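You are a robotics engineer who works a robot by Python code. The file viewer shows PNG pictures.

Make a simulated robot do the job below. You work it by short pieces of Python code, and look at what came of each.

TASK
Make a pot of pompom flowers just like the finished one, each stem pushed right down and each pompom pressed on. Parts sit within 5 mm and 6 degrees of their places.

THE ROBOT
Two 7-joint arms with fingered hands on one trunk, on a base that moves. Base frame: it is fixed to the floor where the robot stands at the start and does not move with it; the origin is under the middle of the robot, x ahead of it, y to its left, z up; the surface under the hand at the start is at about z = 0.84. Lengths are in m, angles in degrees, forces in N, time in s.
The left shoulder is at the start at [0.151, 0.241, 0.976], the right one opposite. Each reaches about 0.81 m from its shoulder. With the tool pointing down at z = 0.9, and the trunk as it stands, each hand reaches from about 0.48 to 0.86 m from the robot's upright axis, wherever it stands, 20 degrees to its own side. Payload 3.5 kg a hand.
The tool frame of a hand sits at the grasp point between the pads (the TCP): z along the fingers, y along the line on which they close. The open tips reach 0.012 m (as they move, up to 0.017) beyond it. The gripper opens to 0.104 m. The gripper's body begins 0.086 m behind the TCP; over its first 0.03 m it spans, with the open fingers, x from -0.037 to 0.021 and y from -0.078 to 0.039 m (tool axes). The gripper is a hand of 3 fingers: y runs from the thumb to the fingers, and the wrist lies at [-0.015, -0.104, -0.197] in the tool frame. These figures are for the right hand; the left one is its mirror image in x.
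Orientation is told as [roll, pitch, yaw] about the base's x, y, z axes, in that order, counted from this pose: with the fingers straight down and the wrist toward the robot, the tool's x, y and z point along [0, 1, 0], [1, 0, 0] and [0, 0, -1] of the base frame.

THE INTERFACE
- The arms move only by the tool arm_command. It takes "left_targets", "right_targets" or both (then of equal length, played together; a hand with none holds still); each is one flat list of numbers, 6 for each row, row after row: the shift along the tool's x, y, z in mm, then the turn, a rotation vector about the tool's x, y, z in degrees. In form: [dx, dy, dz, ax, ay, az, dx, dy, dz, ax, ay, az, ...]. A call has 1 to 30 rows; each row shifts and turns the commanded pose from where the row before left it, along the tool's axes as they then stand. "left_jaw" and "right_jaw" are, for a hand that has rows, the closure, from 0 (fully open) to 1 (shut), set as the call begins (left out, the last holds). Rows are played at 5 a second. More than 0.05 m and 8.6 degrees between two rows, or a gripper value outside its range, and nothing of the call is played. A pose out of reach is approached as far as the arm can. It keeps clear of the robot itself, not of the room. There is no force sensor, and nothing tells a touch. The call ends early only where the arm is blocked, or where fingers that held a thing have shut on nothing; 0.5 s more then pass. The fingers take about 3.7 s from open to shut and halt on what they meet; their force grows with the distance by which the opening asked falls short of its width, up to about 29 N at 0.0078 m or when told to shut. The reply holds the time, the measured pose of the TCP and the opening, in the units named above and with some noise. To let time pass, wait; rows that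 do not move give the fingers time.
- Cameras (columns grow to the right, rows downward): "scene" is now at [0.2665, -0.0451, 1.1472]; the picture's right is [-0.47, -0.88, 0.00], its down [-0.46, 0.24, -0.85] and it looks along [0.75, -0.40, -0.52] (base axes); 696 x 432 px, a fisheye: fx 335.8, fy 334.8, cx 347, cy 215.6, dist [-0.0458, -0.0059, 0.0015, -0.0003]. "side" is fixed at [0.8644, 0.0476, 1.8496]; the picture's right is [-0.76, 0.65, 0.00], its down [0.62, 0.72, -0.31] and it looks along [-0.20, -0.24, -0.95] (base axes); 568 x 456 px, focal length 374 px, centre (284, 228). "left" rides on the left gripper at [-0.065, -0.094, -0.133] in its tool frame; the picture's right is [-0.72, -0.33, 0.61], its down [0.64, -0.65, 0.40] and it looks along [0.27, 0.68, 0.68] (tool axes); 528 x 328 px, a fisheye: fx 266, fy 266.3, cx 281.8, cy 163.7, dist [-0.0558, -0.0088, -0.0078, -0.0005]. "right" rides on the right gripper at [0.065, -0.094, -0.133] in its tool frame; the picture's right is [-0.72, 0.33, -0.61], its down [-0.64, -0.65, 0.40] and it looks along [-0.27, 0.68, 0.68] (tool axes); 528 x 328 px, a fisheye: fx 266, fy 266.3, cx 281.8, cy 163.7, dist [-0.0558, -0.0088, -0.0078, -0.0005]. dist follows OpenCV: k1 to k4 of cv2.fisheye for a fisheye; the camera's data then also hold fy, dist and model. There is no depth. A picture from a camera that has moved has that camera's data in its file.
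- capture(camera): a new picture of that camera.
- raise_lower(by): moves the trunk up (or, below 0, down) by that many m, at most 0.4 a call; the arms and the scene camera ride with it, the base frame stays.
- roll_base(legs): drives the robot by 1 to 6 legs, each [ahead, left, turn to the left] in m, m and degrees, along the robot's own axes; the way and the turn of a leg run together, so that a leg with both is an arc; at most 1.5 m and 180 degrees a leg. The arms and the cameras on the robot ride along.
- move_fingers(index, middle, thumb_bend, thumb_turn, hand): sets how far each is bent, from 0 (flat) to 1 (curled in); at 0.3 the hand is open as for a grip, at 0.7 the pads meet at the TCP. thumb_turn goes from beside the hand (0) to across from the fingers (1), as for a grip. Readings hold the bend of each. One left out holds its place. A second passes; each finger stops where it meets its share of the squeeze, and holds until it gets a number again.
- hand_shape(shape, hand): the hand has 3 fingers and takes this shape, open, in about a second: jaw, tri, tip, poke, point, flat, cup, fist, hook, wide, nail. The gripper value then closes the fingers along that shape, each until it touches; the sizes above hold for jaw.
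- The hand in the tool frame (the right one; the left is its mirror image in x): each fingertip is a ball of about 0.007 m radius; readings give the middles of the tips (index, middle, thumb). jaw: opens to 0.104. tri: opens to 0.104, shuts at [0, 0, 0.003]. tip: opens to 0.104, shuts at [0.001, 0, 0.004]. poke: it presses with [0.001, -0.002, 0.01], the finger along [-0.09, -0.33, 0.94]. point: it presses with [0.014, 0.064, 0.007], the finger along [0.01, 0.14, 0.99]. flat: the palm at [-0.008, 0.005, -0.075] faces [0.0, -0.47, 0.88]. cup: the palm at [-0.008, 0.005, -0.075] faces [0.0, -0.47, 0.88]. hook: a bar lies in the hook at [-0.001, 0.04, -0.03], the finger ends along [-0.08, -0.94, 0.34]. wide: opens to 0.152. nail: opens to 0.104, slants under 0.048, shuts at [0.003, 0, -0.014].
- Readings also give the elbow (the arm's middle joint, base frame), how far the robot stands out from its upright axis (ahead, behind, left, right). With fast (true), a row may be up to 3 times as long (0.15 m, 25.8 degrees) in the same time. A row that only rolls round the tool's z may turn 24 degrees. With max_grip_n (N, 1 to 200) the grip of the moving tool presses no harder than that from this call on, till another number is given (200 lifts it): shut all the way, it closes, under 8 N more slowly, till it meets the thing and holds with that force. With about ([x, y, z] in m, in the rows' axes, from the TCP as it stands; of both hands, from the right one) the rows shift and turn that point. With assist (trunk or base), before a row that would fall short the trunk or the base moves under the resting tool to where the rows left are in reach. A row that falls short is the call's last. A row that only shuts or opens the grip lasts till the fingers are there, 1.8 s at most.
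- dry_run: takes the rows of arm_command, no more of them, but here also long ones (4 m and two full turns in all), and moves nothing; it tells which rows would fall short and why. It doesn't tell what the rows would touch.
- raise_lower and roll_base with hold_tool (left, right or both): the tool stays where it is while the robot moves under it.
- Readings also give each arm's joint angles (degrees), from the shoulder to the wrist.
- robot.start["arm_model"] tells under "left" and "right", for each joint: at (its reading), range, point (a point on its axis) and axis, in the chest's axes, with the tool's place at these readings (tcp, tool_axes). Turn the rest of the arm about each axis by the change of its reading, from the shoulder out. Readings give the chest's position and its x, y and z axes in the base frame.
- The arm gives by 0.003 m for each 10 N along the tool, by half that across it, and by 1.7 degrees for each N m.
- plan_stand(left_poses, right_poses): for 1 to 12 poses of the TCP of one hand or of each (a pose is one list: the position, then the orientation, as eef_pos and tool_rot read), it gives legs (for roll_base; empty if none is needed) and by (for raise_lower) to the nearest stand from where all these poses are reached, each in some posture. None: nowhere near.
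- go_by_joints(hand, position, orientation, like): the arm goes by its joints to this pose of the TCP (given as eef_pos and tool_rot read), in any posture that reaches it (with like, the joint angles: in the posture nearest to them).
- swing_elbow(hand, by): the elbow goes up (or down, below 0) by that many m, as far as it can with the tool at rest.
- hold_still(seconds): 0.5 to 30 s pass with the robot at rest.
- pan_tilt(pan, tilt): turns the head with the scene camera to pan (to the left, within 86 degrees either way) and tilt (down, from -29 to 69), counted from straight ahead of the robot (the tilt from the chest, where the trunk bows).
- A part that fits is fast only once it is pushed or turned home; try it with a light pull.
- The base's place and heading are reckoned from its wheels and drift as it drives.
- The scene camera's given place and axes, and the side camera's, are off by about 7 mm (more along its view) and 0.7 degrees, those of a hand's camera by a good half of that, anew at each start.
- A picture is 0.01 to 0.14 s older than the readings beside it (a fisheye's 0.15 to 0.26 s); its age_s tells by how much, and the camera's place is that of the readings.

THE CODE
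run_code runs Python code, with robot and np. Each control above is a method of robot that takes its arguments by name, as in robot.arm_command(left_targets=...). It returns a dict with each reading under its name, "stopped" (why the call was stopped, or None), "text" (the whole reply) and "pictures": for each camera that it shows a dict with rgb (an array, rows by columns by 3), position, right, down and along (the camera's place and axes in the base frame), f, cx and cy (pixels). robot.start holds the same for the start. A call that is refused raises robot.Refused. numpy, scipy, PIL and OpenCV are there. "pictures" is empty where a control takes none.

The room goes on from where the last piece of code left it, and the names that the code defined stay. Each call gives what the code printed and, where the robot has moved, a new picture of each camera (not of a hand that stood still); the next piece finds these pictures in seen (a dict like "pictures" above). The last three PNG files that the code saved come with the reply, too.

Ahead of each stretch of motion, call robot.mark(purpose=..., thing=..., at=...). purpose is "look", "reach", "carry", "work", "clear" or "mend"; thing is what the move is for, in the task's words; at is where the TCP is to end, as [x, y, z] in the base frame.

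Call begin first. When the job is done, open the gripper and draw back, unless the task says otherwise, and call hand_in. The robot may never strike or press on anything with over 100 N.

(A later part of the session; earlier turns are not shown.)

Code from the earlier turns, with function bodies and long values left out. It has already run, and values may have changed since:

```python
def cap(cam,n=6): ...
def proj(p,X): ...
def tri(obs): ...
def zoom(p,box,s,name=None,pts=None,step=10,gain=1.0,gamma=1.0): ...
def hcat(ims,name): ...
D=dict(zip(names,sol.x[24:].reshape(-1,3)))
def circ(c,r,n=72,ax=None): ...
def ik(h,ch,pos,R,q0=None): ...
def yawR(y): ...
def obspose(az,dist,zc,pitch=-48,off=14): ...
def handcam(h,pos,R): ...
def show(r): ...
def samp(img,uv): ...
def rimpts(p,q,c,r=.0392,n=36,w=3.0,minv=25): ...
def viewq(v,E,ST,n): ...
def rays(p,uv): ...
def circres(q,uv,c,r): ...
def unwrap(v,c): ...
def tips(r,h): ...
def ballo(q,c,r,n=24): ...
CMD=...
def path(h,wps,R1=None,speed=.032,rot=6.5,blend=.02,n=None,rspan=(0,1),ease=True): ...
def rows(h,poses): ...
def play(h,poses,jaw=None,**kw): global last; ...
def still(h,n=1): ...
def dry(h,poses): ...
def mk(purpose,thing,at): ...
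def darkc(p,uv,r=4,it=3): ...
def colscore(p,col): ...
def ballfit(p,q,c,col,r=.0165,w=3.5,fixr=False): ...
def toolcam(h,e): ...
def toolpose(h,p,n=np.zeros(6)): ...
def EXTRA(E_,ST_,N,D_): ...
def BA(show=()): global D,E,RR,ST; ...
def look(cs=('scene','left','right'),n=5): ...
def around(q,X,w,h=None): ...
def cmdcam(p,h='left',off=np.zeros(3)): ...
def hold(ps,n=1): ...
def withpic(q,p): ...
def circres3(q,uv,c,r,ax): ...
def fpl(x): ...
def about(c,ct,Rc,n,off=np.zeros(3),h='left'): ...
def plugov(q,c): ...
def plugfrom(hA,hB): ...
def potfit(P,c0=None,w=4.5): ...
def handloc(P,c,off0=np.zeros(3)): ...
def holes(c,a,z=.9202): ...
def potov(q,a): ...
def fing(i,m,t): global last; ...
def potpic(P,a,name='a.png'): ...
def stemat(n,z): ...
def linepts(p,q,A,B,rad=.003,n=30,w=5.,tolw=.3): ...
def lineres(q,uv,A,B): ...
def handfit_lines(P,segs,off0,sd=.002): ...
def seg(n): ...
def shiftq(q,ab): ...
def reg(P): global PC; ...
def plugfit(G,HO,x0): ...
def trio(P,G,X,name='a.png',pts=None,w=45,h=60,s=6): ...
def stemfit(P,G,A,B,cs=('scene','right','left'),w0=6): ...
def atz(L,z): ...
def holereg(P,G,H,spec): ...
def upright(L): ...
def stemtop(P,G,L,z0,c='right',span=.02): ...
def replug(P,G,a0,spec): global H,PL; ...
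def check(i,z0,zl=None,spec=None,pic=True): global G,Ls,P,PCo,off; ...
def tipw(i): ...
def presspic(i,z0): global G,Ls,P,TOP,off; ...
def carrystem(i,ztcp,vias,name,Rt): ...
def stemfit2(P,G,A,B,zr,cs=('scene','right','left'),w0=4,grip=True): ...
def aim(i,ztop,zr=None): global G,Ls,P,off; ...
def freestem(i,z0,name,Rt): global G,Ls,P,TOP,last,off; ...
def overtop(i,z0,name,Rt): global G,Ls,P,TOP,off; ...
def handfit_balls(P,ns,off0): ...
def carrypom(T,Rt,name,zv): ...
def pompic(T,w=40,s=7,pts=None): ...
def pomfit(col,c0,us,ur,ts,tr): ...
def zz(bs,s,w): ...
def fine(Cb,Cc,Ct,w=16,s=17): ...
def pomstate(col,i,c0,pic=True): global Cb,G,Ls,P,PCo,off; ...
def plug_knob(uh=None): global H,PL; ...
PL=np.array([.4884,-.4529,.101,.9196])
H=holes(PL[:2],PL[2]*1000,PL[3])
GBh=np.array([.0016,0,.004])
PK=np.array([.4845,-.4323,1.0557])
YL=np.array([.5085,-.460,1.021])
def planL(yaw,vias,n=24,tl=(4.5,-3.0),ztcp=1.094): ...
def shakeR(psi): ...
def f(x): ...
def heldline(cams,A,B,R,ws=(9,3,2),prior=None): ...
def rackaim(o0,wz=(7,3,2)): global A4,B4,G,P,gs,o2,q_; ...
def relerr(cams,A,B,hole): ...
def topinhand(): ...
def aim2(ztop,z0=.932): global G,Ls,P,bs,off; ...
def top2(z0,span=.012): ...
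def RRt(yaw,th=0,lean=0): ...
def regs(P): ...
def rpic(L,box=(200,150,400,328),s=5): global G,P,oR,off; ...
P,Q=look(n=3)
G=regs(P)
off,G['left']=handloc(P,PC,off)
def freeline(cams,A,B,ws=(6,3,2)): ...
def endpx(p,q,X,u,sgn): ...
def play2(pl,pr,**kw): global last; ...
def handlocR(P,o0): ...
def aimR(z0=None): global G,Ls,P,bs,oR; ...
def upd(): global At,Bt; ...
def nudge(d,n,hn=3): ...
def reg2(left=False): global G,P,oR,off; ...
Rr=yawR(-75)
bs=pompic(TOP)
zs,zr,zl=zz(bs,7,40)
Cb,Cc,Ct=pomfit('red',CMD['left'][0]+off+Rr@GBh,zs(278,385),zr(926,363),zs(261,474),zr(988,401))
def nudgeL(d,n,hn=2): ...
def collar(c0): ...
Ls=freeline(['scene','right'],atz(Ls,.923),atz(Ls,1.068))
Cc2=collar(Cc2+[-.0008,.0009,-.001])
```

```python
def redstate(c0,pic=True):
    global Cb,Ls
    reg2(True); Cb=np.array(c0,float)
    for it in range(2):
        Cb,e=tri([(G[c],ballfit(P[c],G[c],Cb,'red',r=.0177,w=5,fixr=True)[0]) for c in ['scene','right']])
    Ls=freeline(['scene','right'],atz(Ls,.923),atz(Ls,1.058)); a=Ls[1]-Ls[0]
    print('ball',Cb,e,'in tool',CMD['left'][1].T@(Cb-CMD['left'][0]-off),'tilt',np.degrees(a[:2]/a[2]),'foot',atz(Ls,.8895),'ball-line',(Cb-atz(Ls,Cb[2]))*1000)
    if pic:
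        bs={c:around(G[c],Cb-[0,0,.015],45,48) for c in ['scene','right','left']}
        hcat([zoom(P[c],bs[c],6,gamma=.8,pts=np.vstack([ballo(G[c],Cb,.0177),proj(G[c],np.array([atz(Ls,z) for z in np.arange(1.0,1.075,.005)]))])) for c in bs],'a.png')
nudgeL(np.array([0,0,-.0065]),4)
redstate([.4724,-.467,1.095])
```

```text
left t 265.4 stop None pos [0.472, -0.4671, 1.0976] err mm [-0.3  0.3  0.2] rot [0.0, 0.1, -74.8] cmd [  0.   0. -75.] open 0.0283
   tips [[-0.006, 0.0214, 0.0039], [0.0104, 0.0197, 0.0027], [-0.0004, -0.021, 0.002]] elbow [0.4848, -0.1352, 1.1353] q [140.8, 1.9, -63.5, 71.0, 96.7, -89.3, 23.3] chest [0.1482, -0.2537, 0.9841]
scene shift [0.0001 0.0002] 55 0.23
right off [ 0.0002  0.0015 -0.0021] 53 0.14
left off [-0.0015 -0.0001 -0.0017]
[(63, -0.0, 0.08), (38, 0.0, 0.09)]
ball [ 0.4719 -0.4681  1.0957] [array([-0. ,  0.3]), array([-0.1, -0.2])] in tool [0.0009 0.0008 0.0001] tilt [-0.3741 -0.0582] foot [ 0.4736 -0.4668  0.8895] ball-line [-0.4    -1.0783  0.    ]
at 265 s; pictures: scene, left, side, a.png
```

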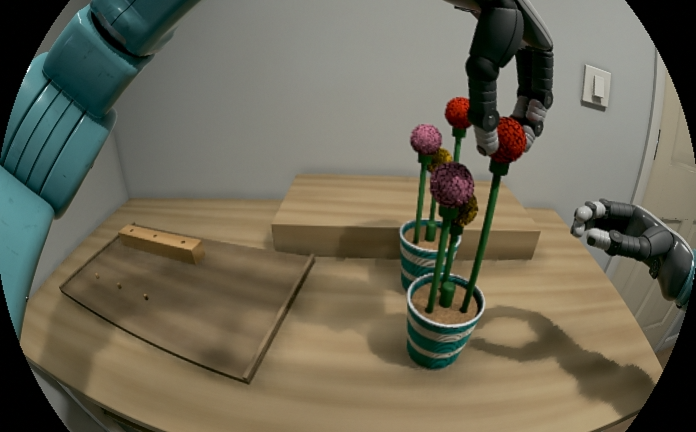

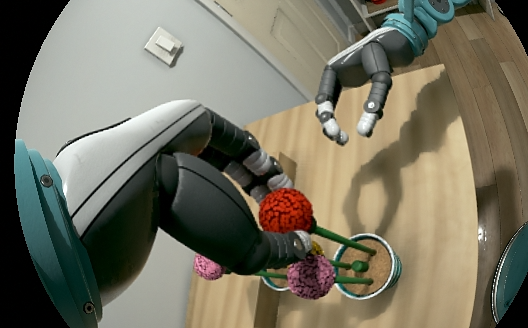

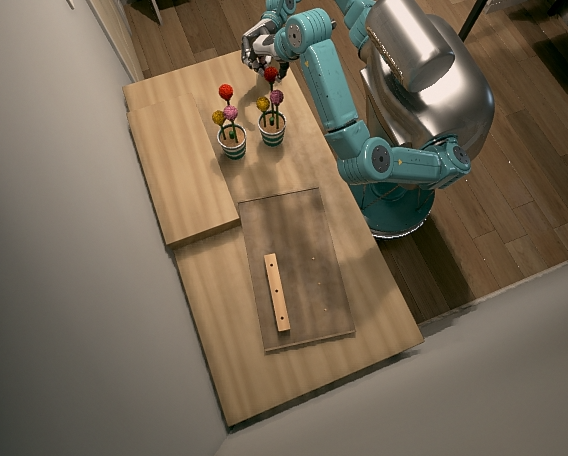

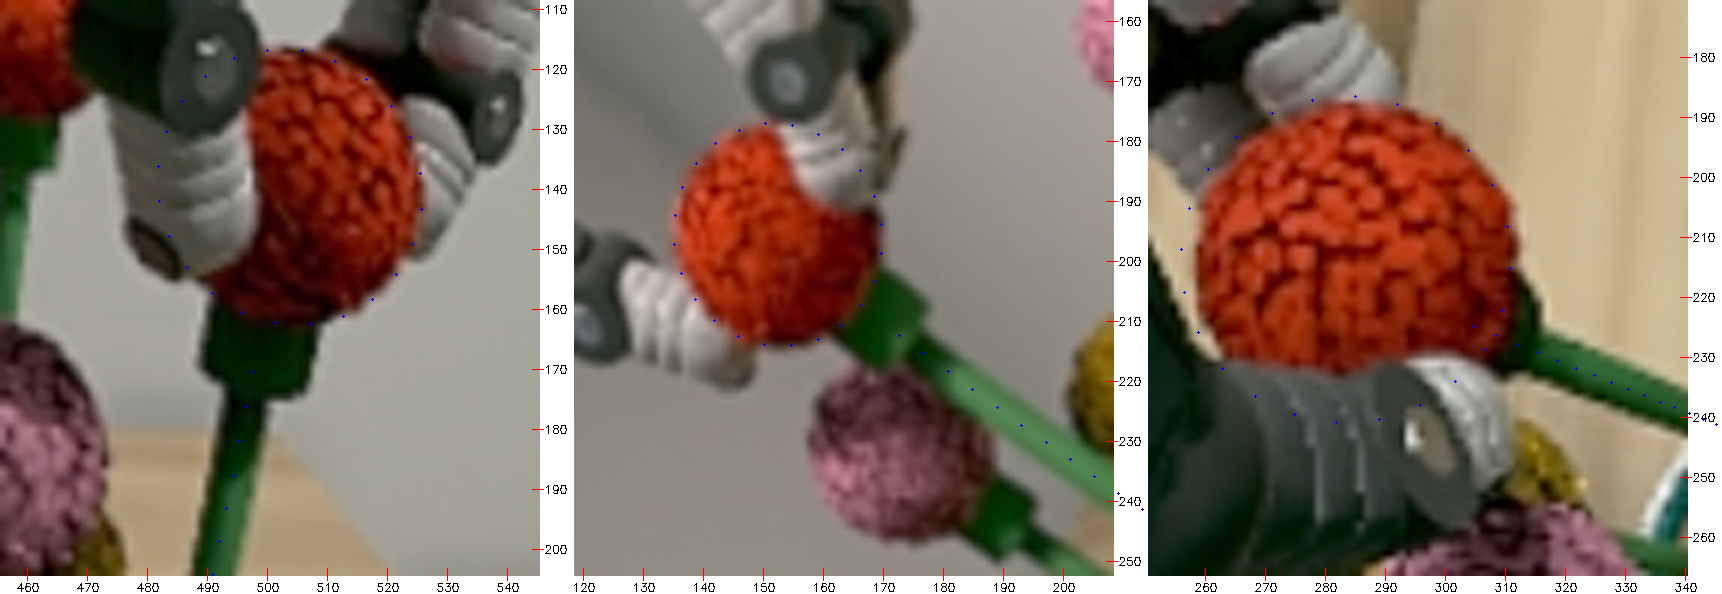

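```python
nudgeL(np.array([.0007,.0005,-.009]),6)
redstate([.473,-.467,1.091])
```

```text
left t 267.1 stop None pos [0.474, -0.4671, 1.0914] err mm [ 1.  -0.2  3. ] rot [0.0, -0.1, -74.8] cmd [  0.   0. -75.] open 0.0278
   tips [[-0.006, 0.0214, 0.0039], [0.0104, 0.0197, 0.0027], [-0.0004, -0.021, 0.002]] elbow [0.4886, -0.1304, 1.1305] q [139.8, 2.8, -63.6, 73.1, 96.1, -88.7, 24.1] chest [0.1479, -0.2536, 0.9842]
scene shift [0.     0.0003] 56 0.21
right off [-0.0002  0.0016 -0.0019] 52 0.13
left off [-0.001   0.0006  0.0016]
[(62, -0.0, 0.07), (38, 0.0, 0.08)]
ball [ 0.4728 -0.4663  1.0902] [array([ 0., -0.]), array([0., 0.])] in tool [ 0.0008  0.0002 -0.0002] tilt [-0.1832  0.1798] foot [ 0.4736 -0.4667  0.8895] ball-line [-0.1219 -0.2776  0.    ]
at 267 s; pictures: scene, left, side, a.png
```

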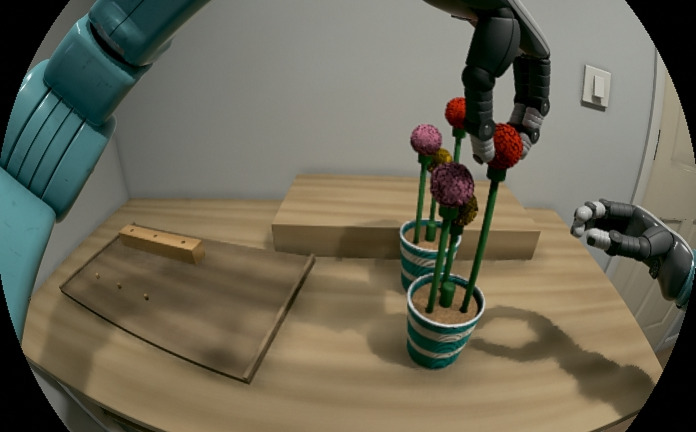

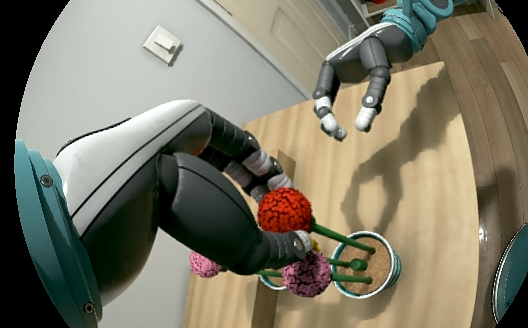

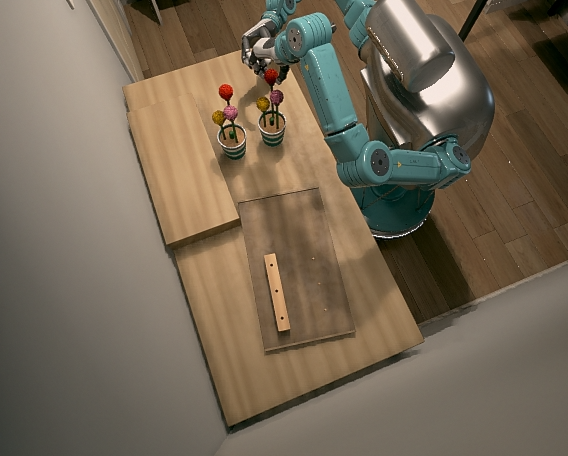

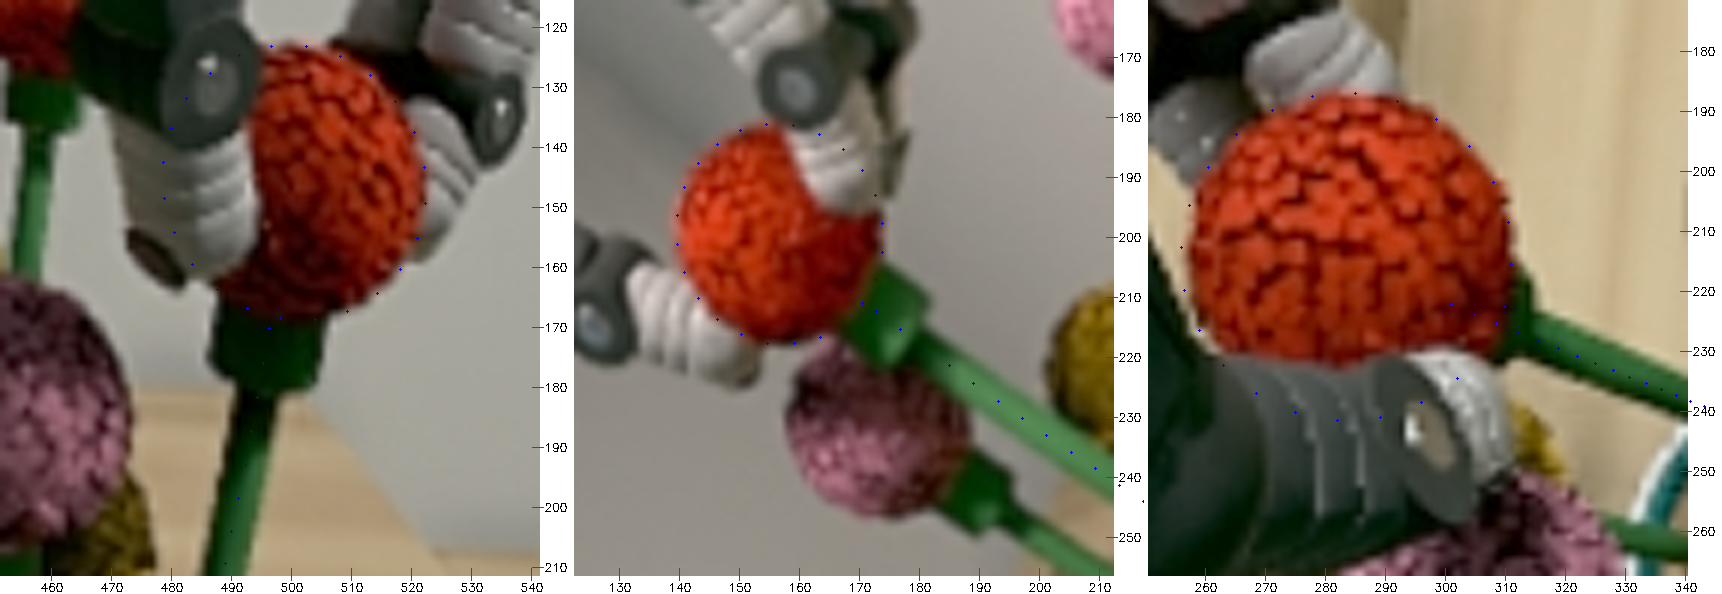

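```python
pseat=CMD['left'][0].copy()
mk('work','red pompom',pseat+[0,0,.018])
nudgeL(np.array([0,0,.018]),6)
redstate([.473,-.467,1.104],pic=False)
bs={c:around(G[c],Cb-[0,0,.026],24,24) for c in ['scene','right']}
hcat([zoom(P[c],bs[c],11,gamma=.7,pts=proj(G[c],circ(np.r_[Cb[:2],1.074],.003,12))) for c in bs]+[zoom(P['scene'],(400,265,492,340),7,pts=proj(G['scene'],np.array(list(H)+[[*PL[:2],.944]])))],'a.png');
```

```text
left t 268.8 stop None pos [0.4729, -0.4655, 1.1063] err mm [-0.1  1.4 -0.1] rot [0.0, 0.1, -74.8] cmd [  0.   0. -75.] open 0.028
   tips [[-0.006, 0.0214, 0.0039], [0.0104, 0.0197, 0.0027], [-0.0004, -0.021, 0.002]] elbow [0.4808, -0.1398, 1.1392] q [141.7, 1.3, -62.6, 68.7, 96.9, -90.4, 22.2] chest [0.1482, -0.2537, 0.9841]
scene shift [0.0002 0.0002] 54 0.22
right off [ 0.0001  0.0014 -0.0019] 54 0.11
left off [-0.0012  0.0008 -0.0013]
[(63, -0.0, 0.07), (39, 0.02, 0.16)]
ball [ 0.4728 -0.467   1.1054] [array([-0. ,  0.1]), array([-0.1, -0.1])] in tool [ 0.0007  0.001  -0.0003] tilt [-0.1244 -0.3002] foot [ 0.4733 -0.4653  0.8895] ball-line [-0.0391 -0.4941  0.    ]
at 269 s; pictures: scene, left, side, a.png
```

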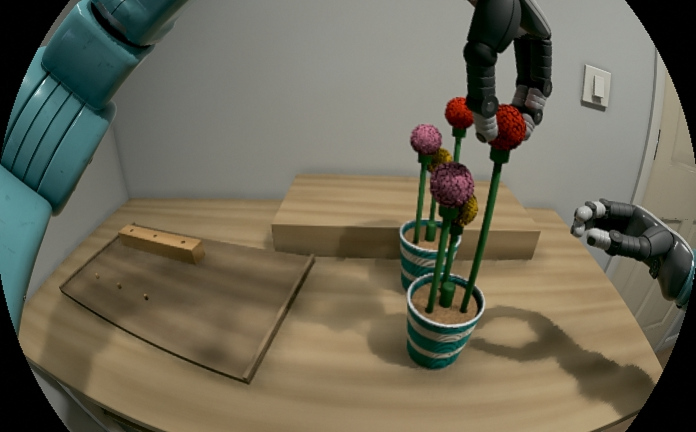

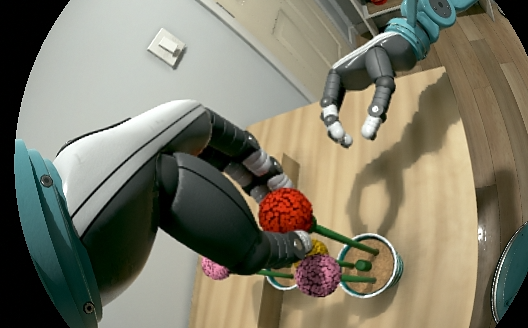

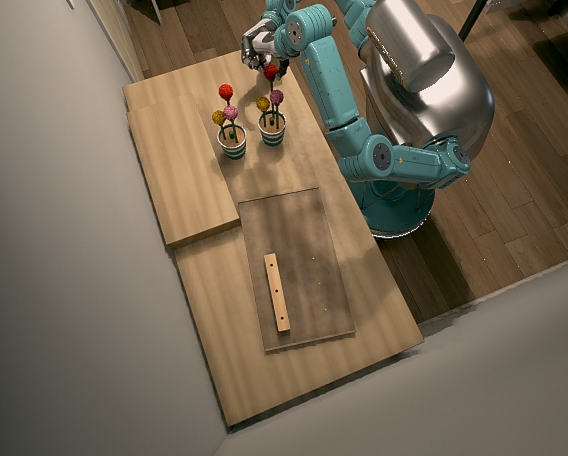

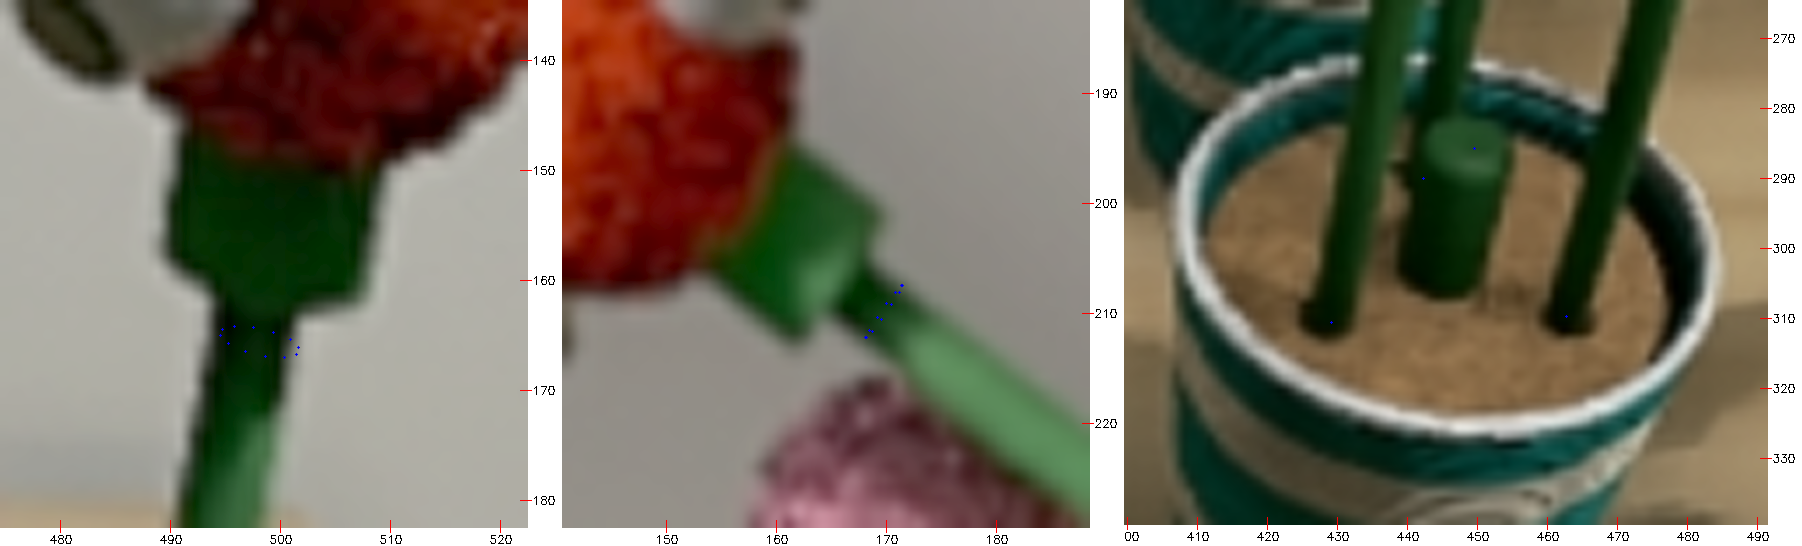

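```python
mk('work','red pompom',pseat)
nudgeL(pseat+[.0003,.0005,-.0003]-CMD['left'][0],6)
redstate([.473,-.466,1.0905])
```

```text
left t 270.6 stop None pos [0.4714, -0.4667, 1.0904] err mm [-1.9 -0.3  2.3] rot [0.1, -0.1, -74.7] cmd [  0.   0. -75.] open 0.0275
   tips [[-0.006, 0.0214, 0.0039], [0.0104, 0.0197, 0.0027], [-0.0004, -0.021, 0.002]] elbow [0.4895, -0.1303, 1.1343] q [140.5, 3.2, -64.4, 73.4, 97.1, -88.1, 24.3] chest [0.1473, -0.2535, 0.9832]
scene shift [0.0001 0.0005] 54 0.16
right off [-0.0002  0.0015 -0.0019] 54 0.1
left off [-0.0019  0.0005  0.0018]
[(62, 0.0, 0.08), (38, 0.01, 0.14)]
ball [ 0.4721 -0.4665  1.0905] [array([-0. ,  0.3]), array([-0.1, -0.2])] in tool [ 0.0005  0.0007 -0.0006] tilt [-0.2588 -0.1118] foot [ 0.4732 -0.4655  0.8895] ball-line [-0.1339 -0.5828  0.    ]
at 271 s; pictures: scene, left, side, a.png
```

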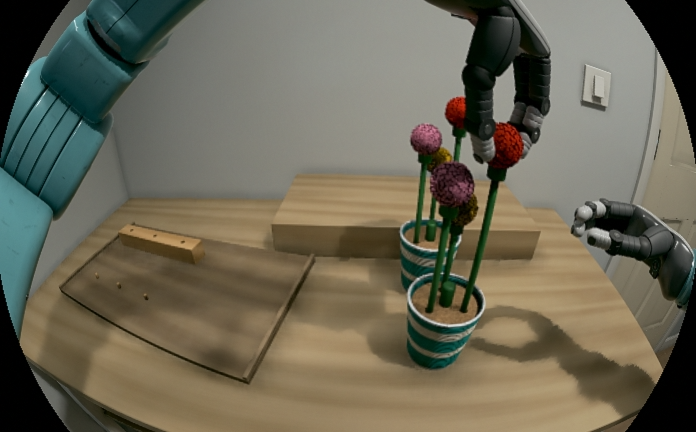

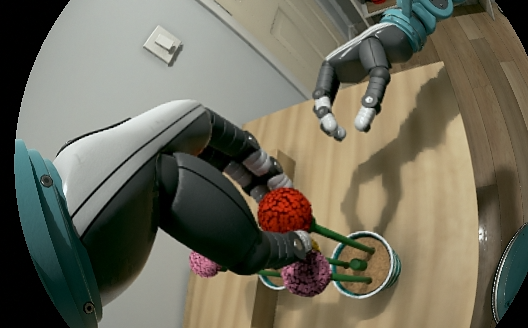

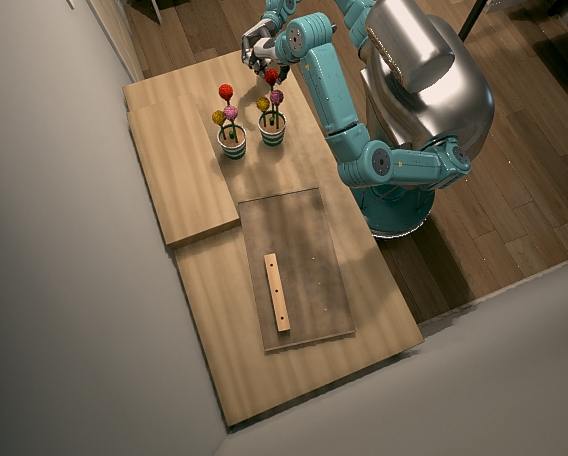

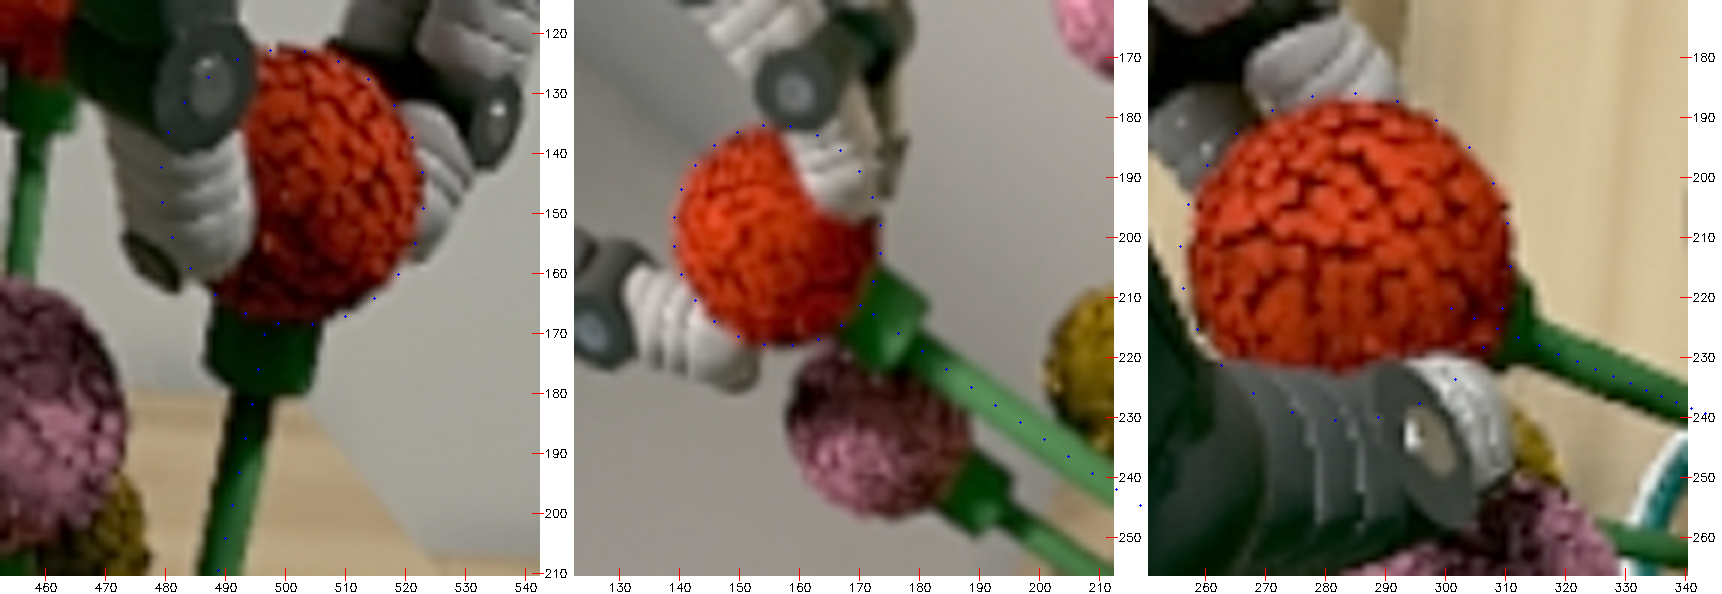

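```python
p1_=CMD['left'][0].copy()
mk('clear','red pompom',[.56,-.24,1.13])
s_=np.array([.0004,.0003,0])
play('left',[(p1_+s_*.5+[0,0,.0018],Rr),(p1_+s_+[0,0,.0032],Rr)])
play('left',[(p1_+s_+[0,0,d],Rr) for d in (.0033,.0034,.0035,.0036)],jaw=.55)
redstate([.473,-.466,1.0905])
```

```text
left t 271.1 stop None pos [0.4728, -0.4676, 1.0914] err mm [-0.9 -1.5  0.1] rot [0.0, 0.1, -74.8] cmd [  0.   0. -75.] open 0.0276
   tips [[-0.006, 0.0214, 0.0039], [0.0104, 0.0197, 0.0027], [-0.0004, -0.021, 0.002]] elbow [0.4837, -0.132, 1.134] q [140.6, 2.8, -64.4, 72.5, 97.1, -88.3, 23.8] chest [0.1476, -0.2537, 0.9831]
left t 273.1 stop None pos [0.4727, -0.4674, 1.0915] err mm [-1.  -1.3 -0.2] rot [0.1, 0.1, -74.9] cmd [  0.   0. -75.] open 0.0466
   tips [[-0.006, 0.0296, 0.0034], [0.0112, 0.0297, 0.003], [-0.0003, -0.031, 0.0028]] elbow [0.4837, -0.132, 1.134] q [140.6, 2.8, -64.4, 72.5, 97.1, -88.3, 23.8] chest [0.1477, -0.2537, 0.9831]
scene shift [0.0001 0.0004] 54 0.15
right off [ 0.0001  0.0015 -0.002 ] 53 0.12
left off [-0.0017 -0.0001 -0.001 ]
[(62, 0.0, 0.08), (38, 0.02, 0.15)]
ball [ 0.4725 -0.4659  1.0909] [array([-0. ,  0.3]), array([-0.1, -0.2])] in tool [ 0.0005 -0.0002 -0.0002] tilt [-0.2292 -0.0336] foot [ 0.4731 -0.4656  0.8895] ball-line [ 0.1298 -0.2106  0.    ]
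at 273 s; pictures: scene, left, side, a.png
```

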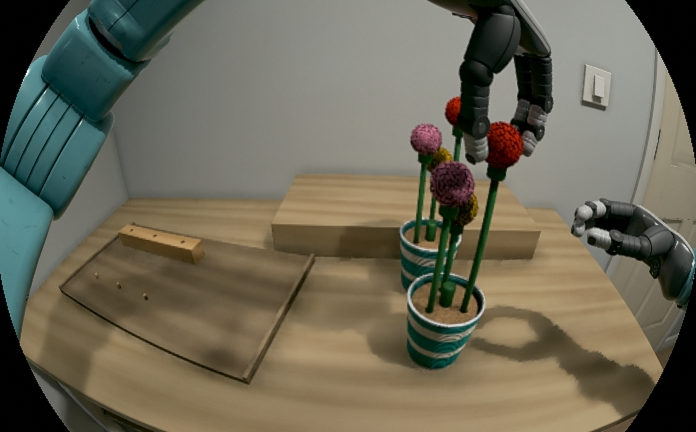

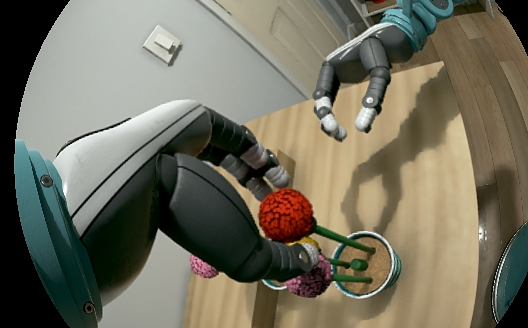

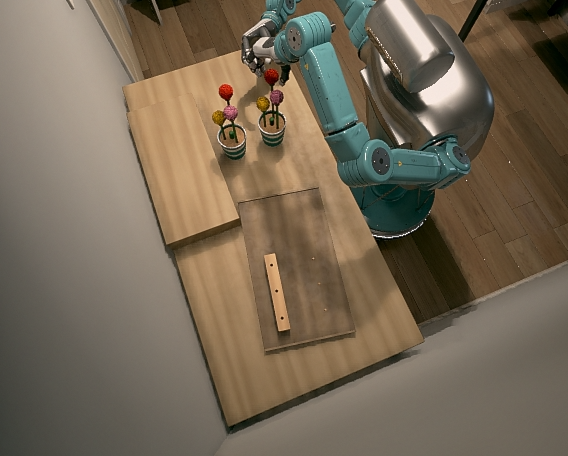

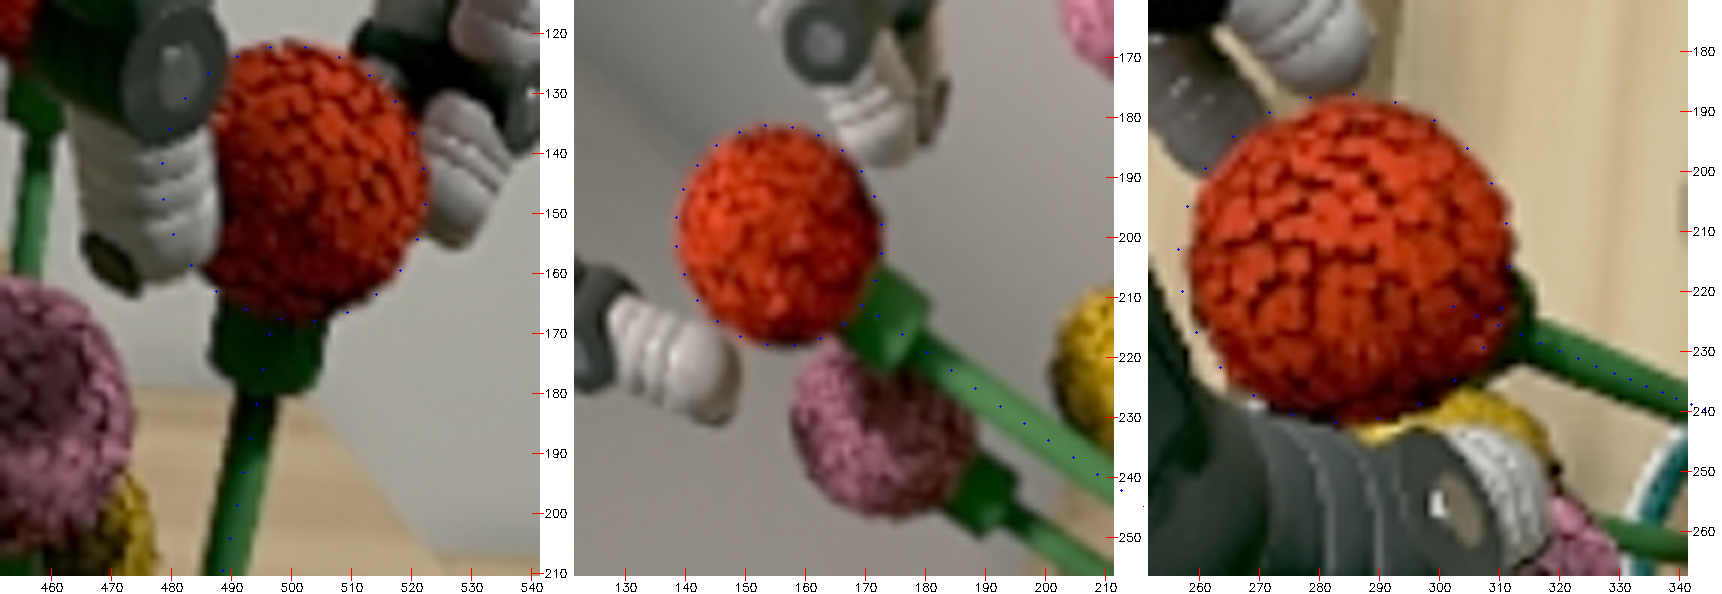

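```python
p1_=CMD['left'][0].copy()
play('left',[(p1_+[0,0,d],Rr) for d in (.004,.012,.024,.037,.047)])
pl=hold(path('left',[[.485,-.42,1.147],[.57,-.20,1.10]],yawR(-60),blend=.015,n=11),2)
pr=path('right',[CMD['right'][0]+[-.005,-.065,.01]],n=7); pr=hold(pr,len(pl)-len(pr))
t_=robot.dry_run(left_targets=rows('left',pl),right_targets=rows('right',pr))['text']; print(t_[:40]); assert t_.startswith('every row')
mk('clear','pot of pompom flowers',pl[-1][0])
play2(pl,pr,left_jaw=0,right_jaw=0)
oR=np.array([.0002,.0015,-.002]); reg2(False)
res={}
for nm,col,c0 in (('red','red',Cb),('pink','pink',PK),('yel','yel',YL),('Fred','red',D['Fred']),('Fpink','pink',D['Fpink']),('Fyel','yel',D['Fyel'])):
    try:
        res[nm],e=tri([(G[c],ballfit(P[c],G[c],np.array(c0),col,r=.0177,w=5,fixr=True)[0]) for c in ['scene','right']]); print(nm,res[nm],e)
    except Exception as ex: print(nm,ex)
for nm,i in (('pink',0),('red',1),('yel',2)):
    d=res[nm]-H[i]; print(nm,'lean deg',np.degrees(np.hypot(*d[:2])/d[2]).round(2),'dz vs finished mm',((res[nm][2]-D['F'+nm][2])*1000).round(1))
for pre in ('',"F"):
    X=np.array([(res if not pre else D)[pre+n] for n in ('yel','pink','red')]); c=X[:,:2].mean(0); print(pre,c,np.linalg.norm(X[:,:2]-c,axis=1),np.degrees(np.arctan2(*(X[:,:2]-c).T[::-1])))
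S_=cap('side',4)
hcat([zoom(P['scene'],(380,85,545,380),3),zoom(P['right'],(120,100,340,328),4),zoom(S_,(200,55,305,170),7)],'a.png');
```

```text
left t 274.5 stop None pos [0.4725, -0.4671, 1.1402] err mm [-1.2 -1.   1.5] rot [0.1, 0.1, -74.9] cmd [  0.   0. -75.] open 0.0466
   tips [[-0.006, 0.0296, 0.0034], [0.0112, 0.0297, 0.003], [-0.0003, -0.031, 0.0028]] elbow [0.4604, -0.1466, 1.1552] q [146.3, -1.7, -61.7, 59.3, 98.8, -93.0, 17.7] chest [0.1476, -0.2537, 0.9831]
every row is in reach
left fingertips at
left t 277.2 stop None [0.5701, -0.2, 1.1016] err [ 0.1 -0.   1.6] [-0.2, 0.2, -59.9] [  0.   0. -60.] 0.1011 [[-0.006, 0.0591, 0.0024], [0.011, 0.0587, 0.0035], [0.001, -0.0591, 0.0017]] [0.5063, 0.0805, 1.0902] [136.5, 44.3, -56.2, 94.7, 103.8, -102.5, 20.7]
right t 277.2 stop None [0.4226, -0.6314, 1.035] err [-0.6 -0.3 -2. ] [89.9, 1.7, -25.2] [ 89.7   1.6 -25. ] 0.1011 [[0.0063, 0.0574, 0.0029], [-0.0113, 0.0591, 0.0038], [-0.0004, -0.0607, 0.0017]] [-0.0258, -0.768, 0.9507] [151.9, 99.0, -115.9, 123.5, 147.9, -26.4, 38.7]
scene shift [-0.0002  0.0007] 56 0.2
right off [ 0.0007  0.0011 -0.0023] 25 0.1
red [ 0.4723 -0.4658  1.091 ] [array([-0.1,  0.5]), array([-0.2, -0.3])]
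pink [ 0.4846 -0.4319  1.0563] [array([-0. ,  0.7]), array([-0.2, -0.3])]
yel [ 0.5085 -0.46    1.0207] [array([-0. ,  0.1]), array([-0., -0.])]
Fred [ 0.5853 -0.5018  1.0912] [array([-0.1,  0.6]), array([-0.3, -0.4])]
Fpink [ 0.6021 -0.4696  1.0566] [array([-0. ,  0.2]), array([-0.1, -0.1])]
Fyel [ 0.6254 -0.4975  1.0211] [array([-0. ,  0.8]), array([-0.4, -0.5])]
pink lean deg 0.16 dz vs finished mm 0.5
red lean deg 0.39 dz vs finished mm 0.4
yel lean deg 0.22 dz vs finished mm -0.2
 [ 0.4884 -0.4526] [0.0214 0.021  0.0209] [ -20.2837  100.6729 -140.7182]
F [ 0.604  -0.4908] [0.0216 0.0211 0.021 ] [ -27.4496   93.4635 -148.2502]
at 277 s; pictures: scene, right, left, side
```

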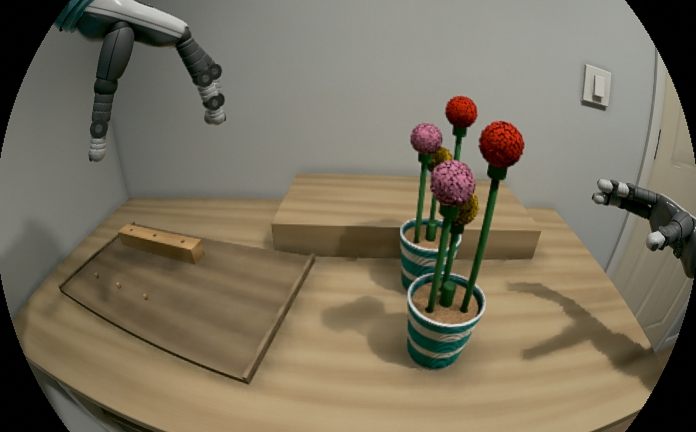

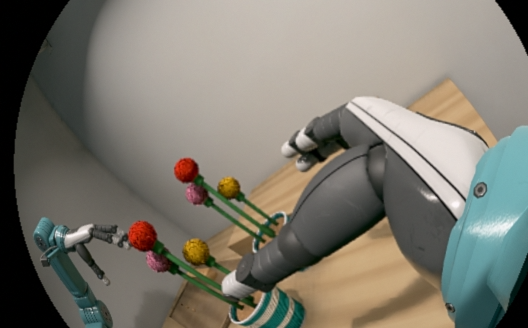

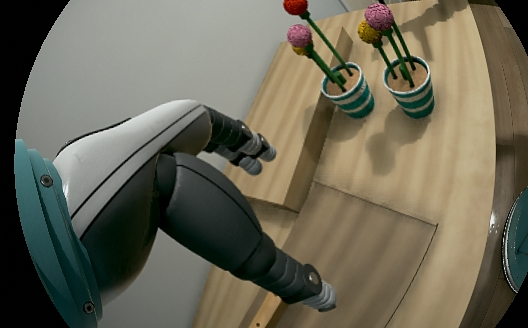

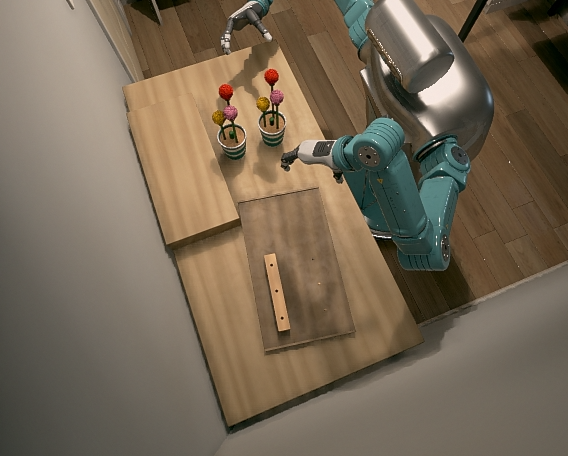

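Request:
hand_in()

```text
Handed in.
```

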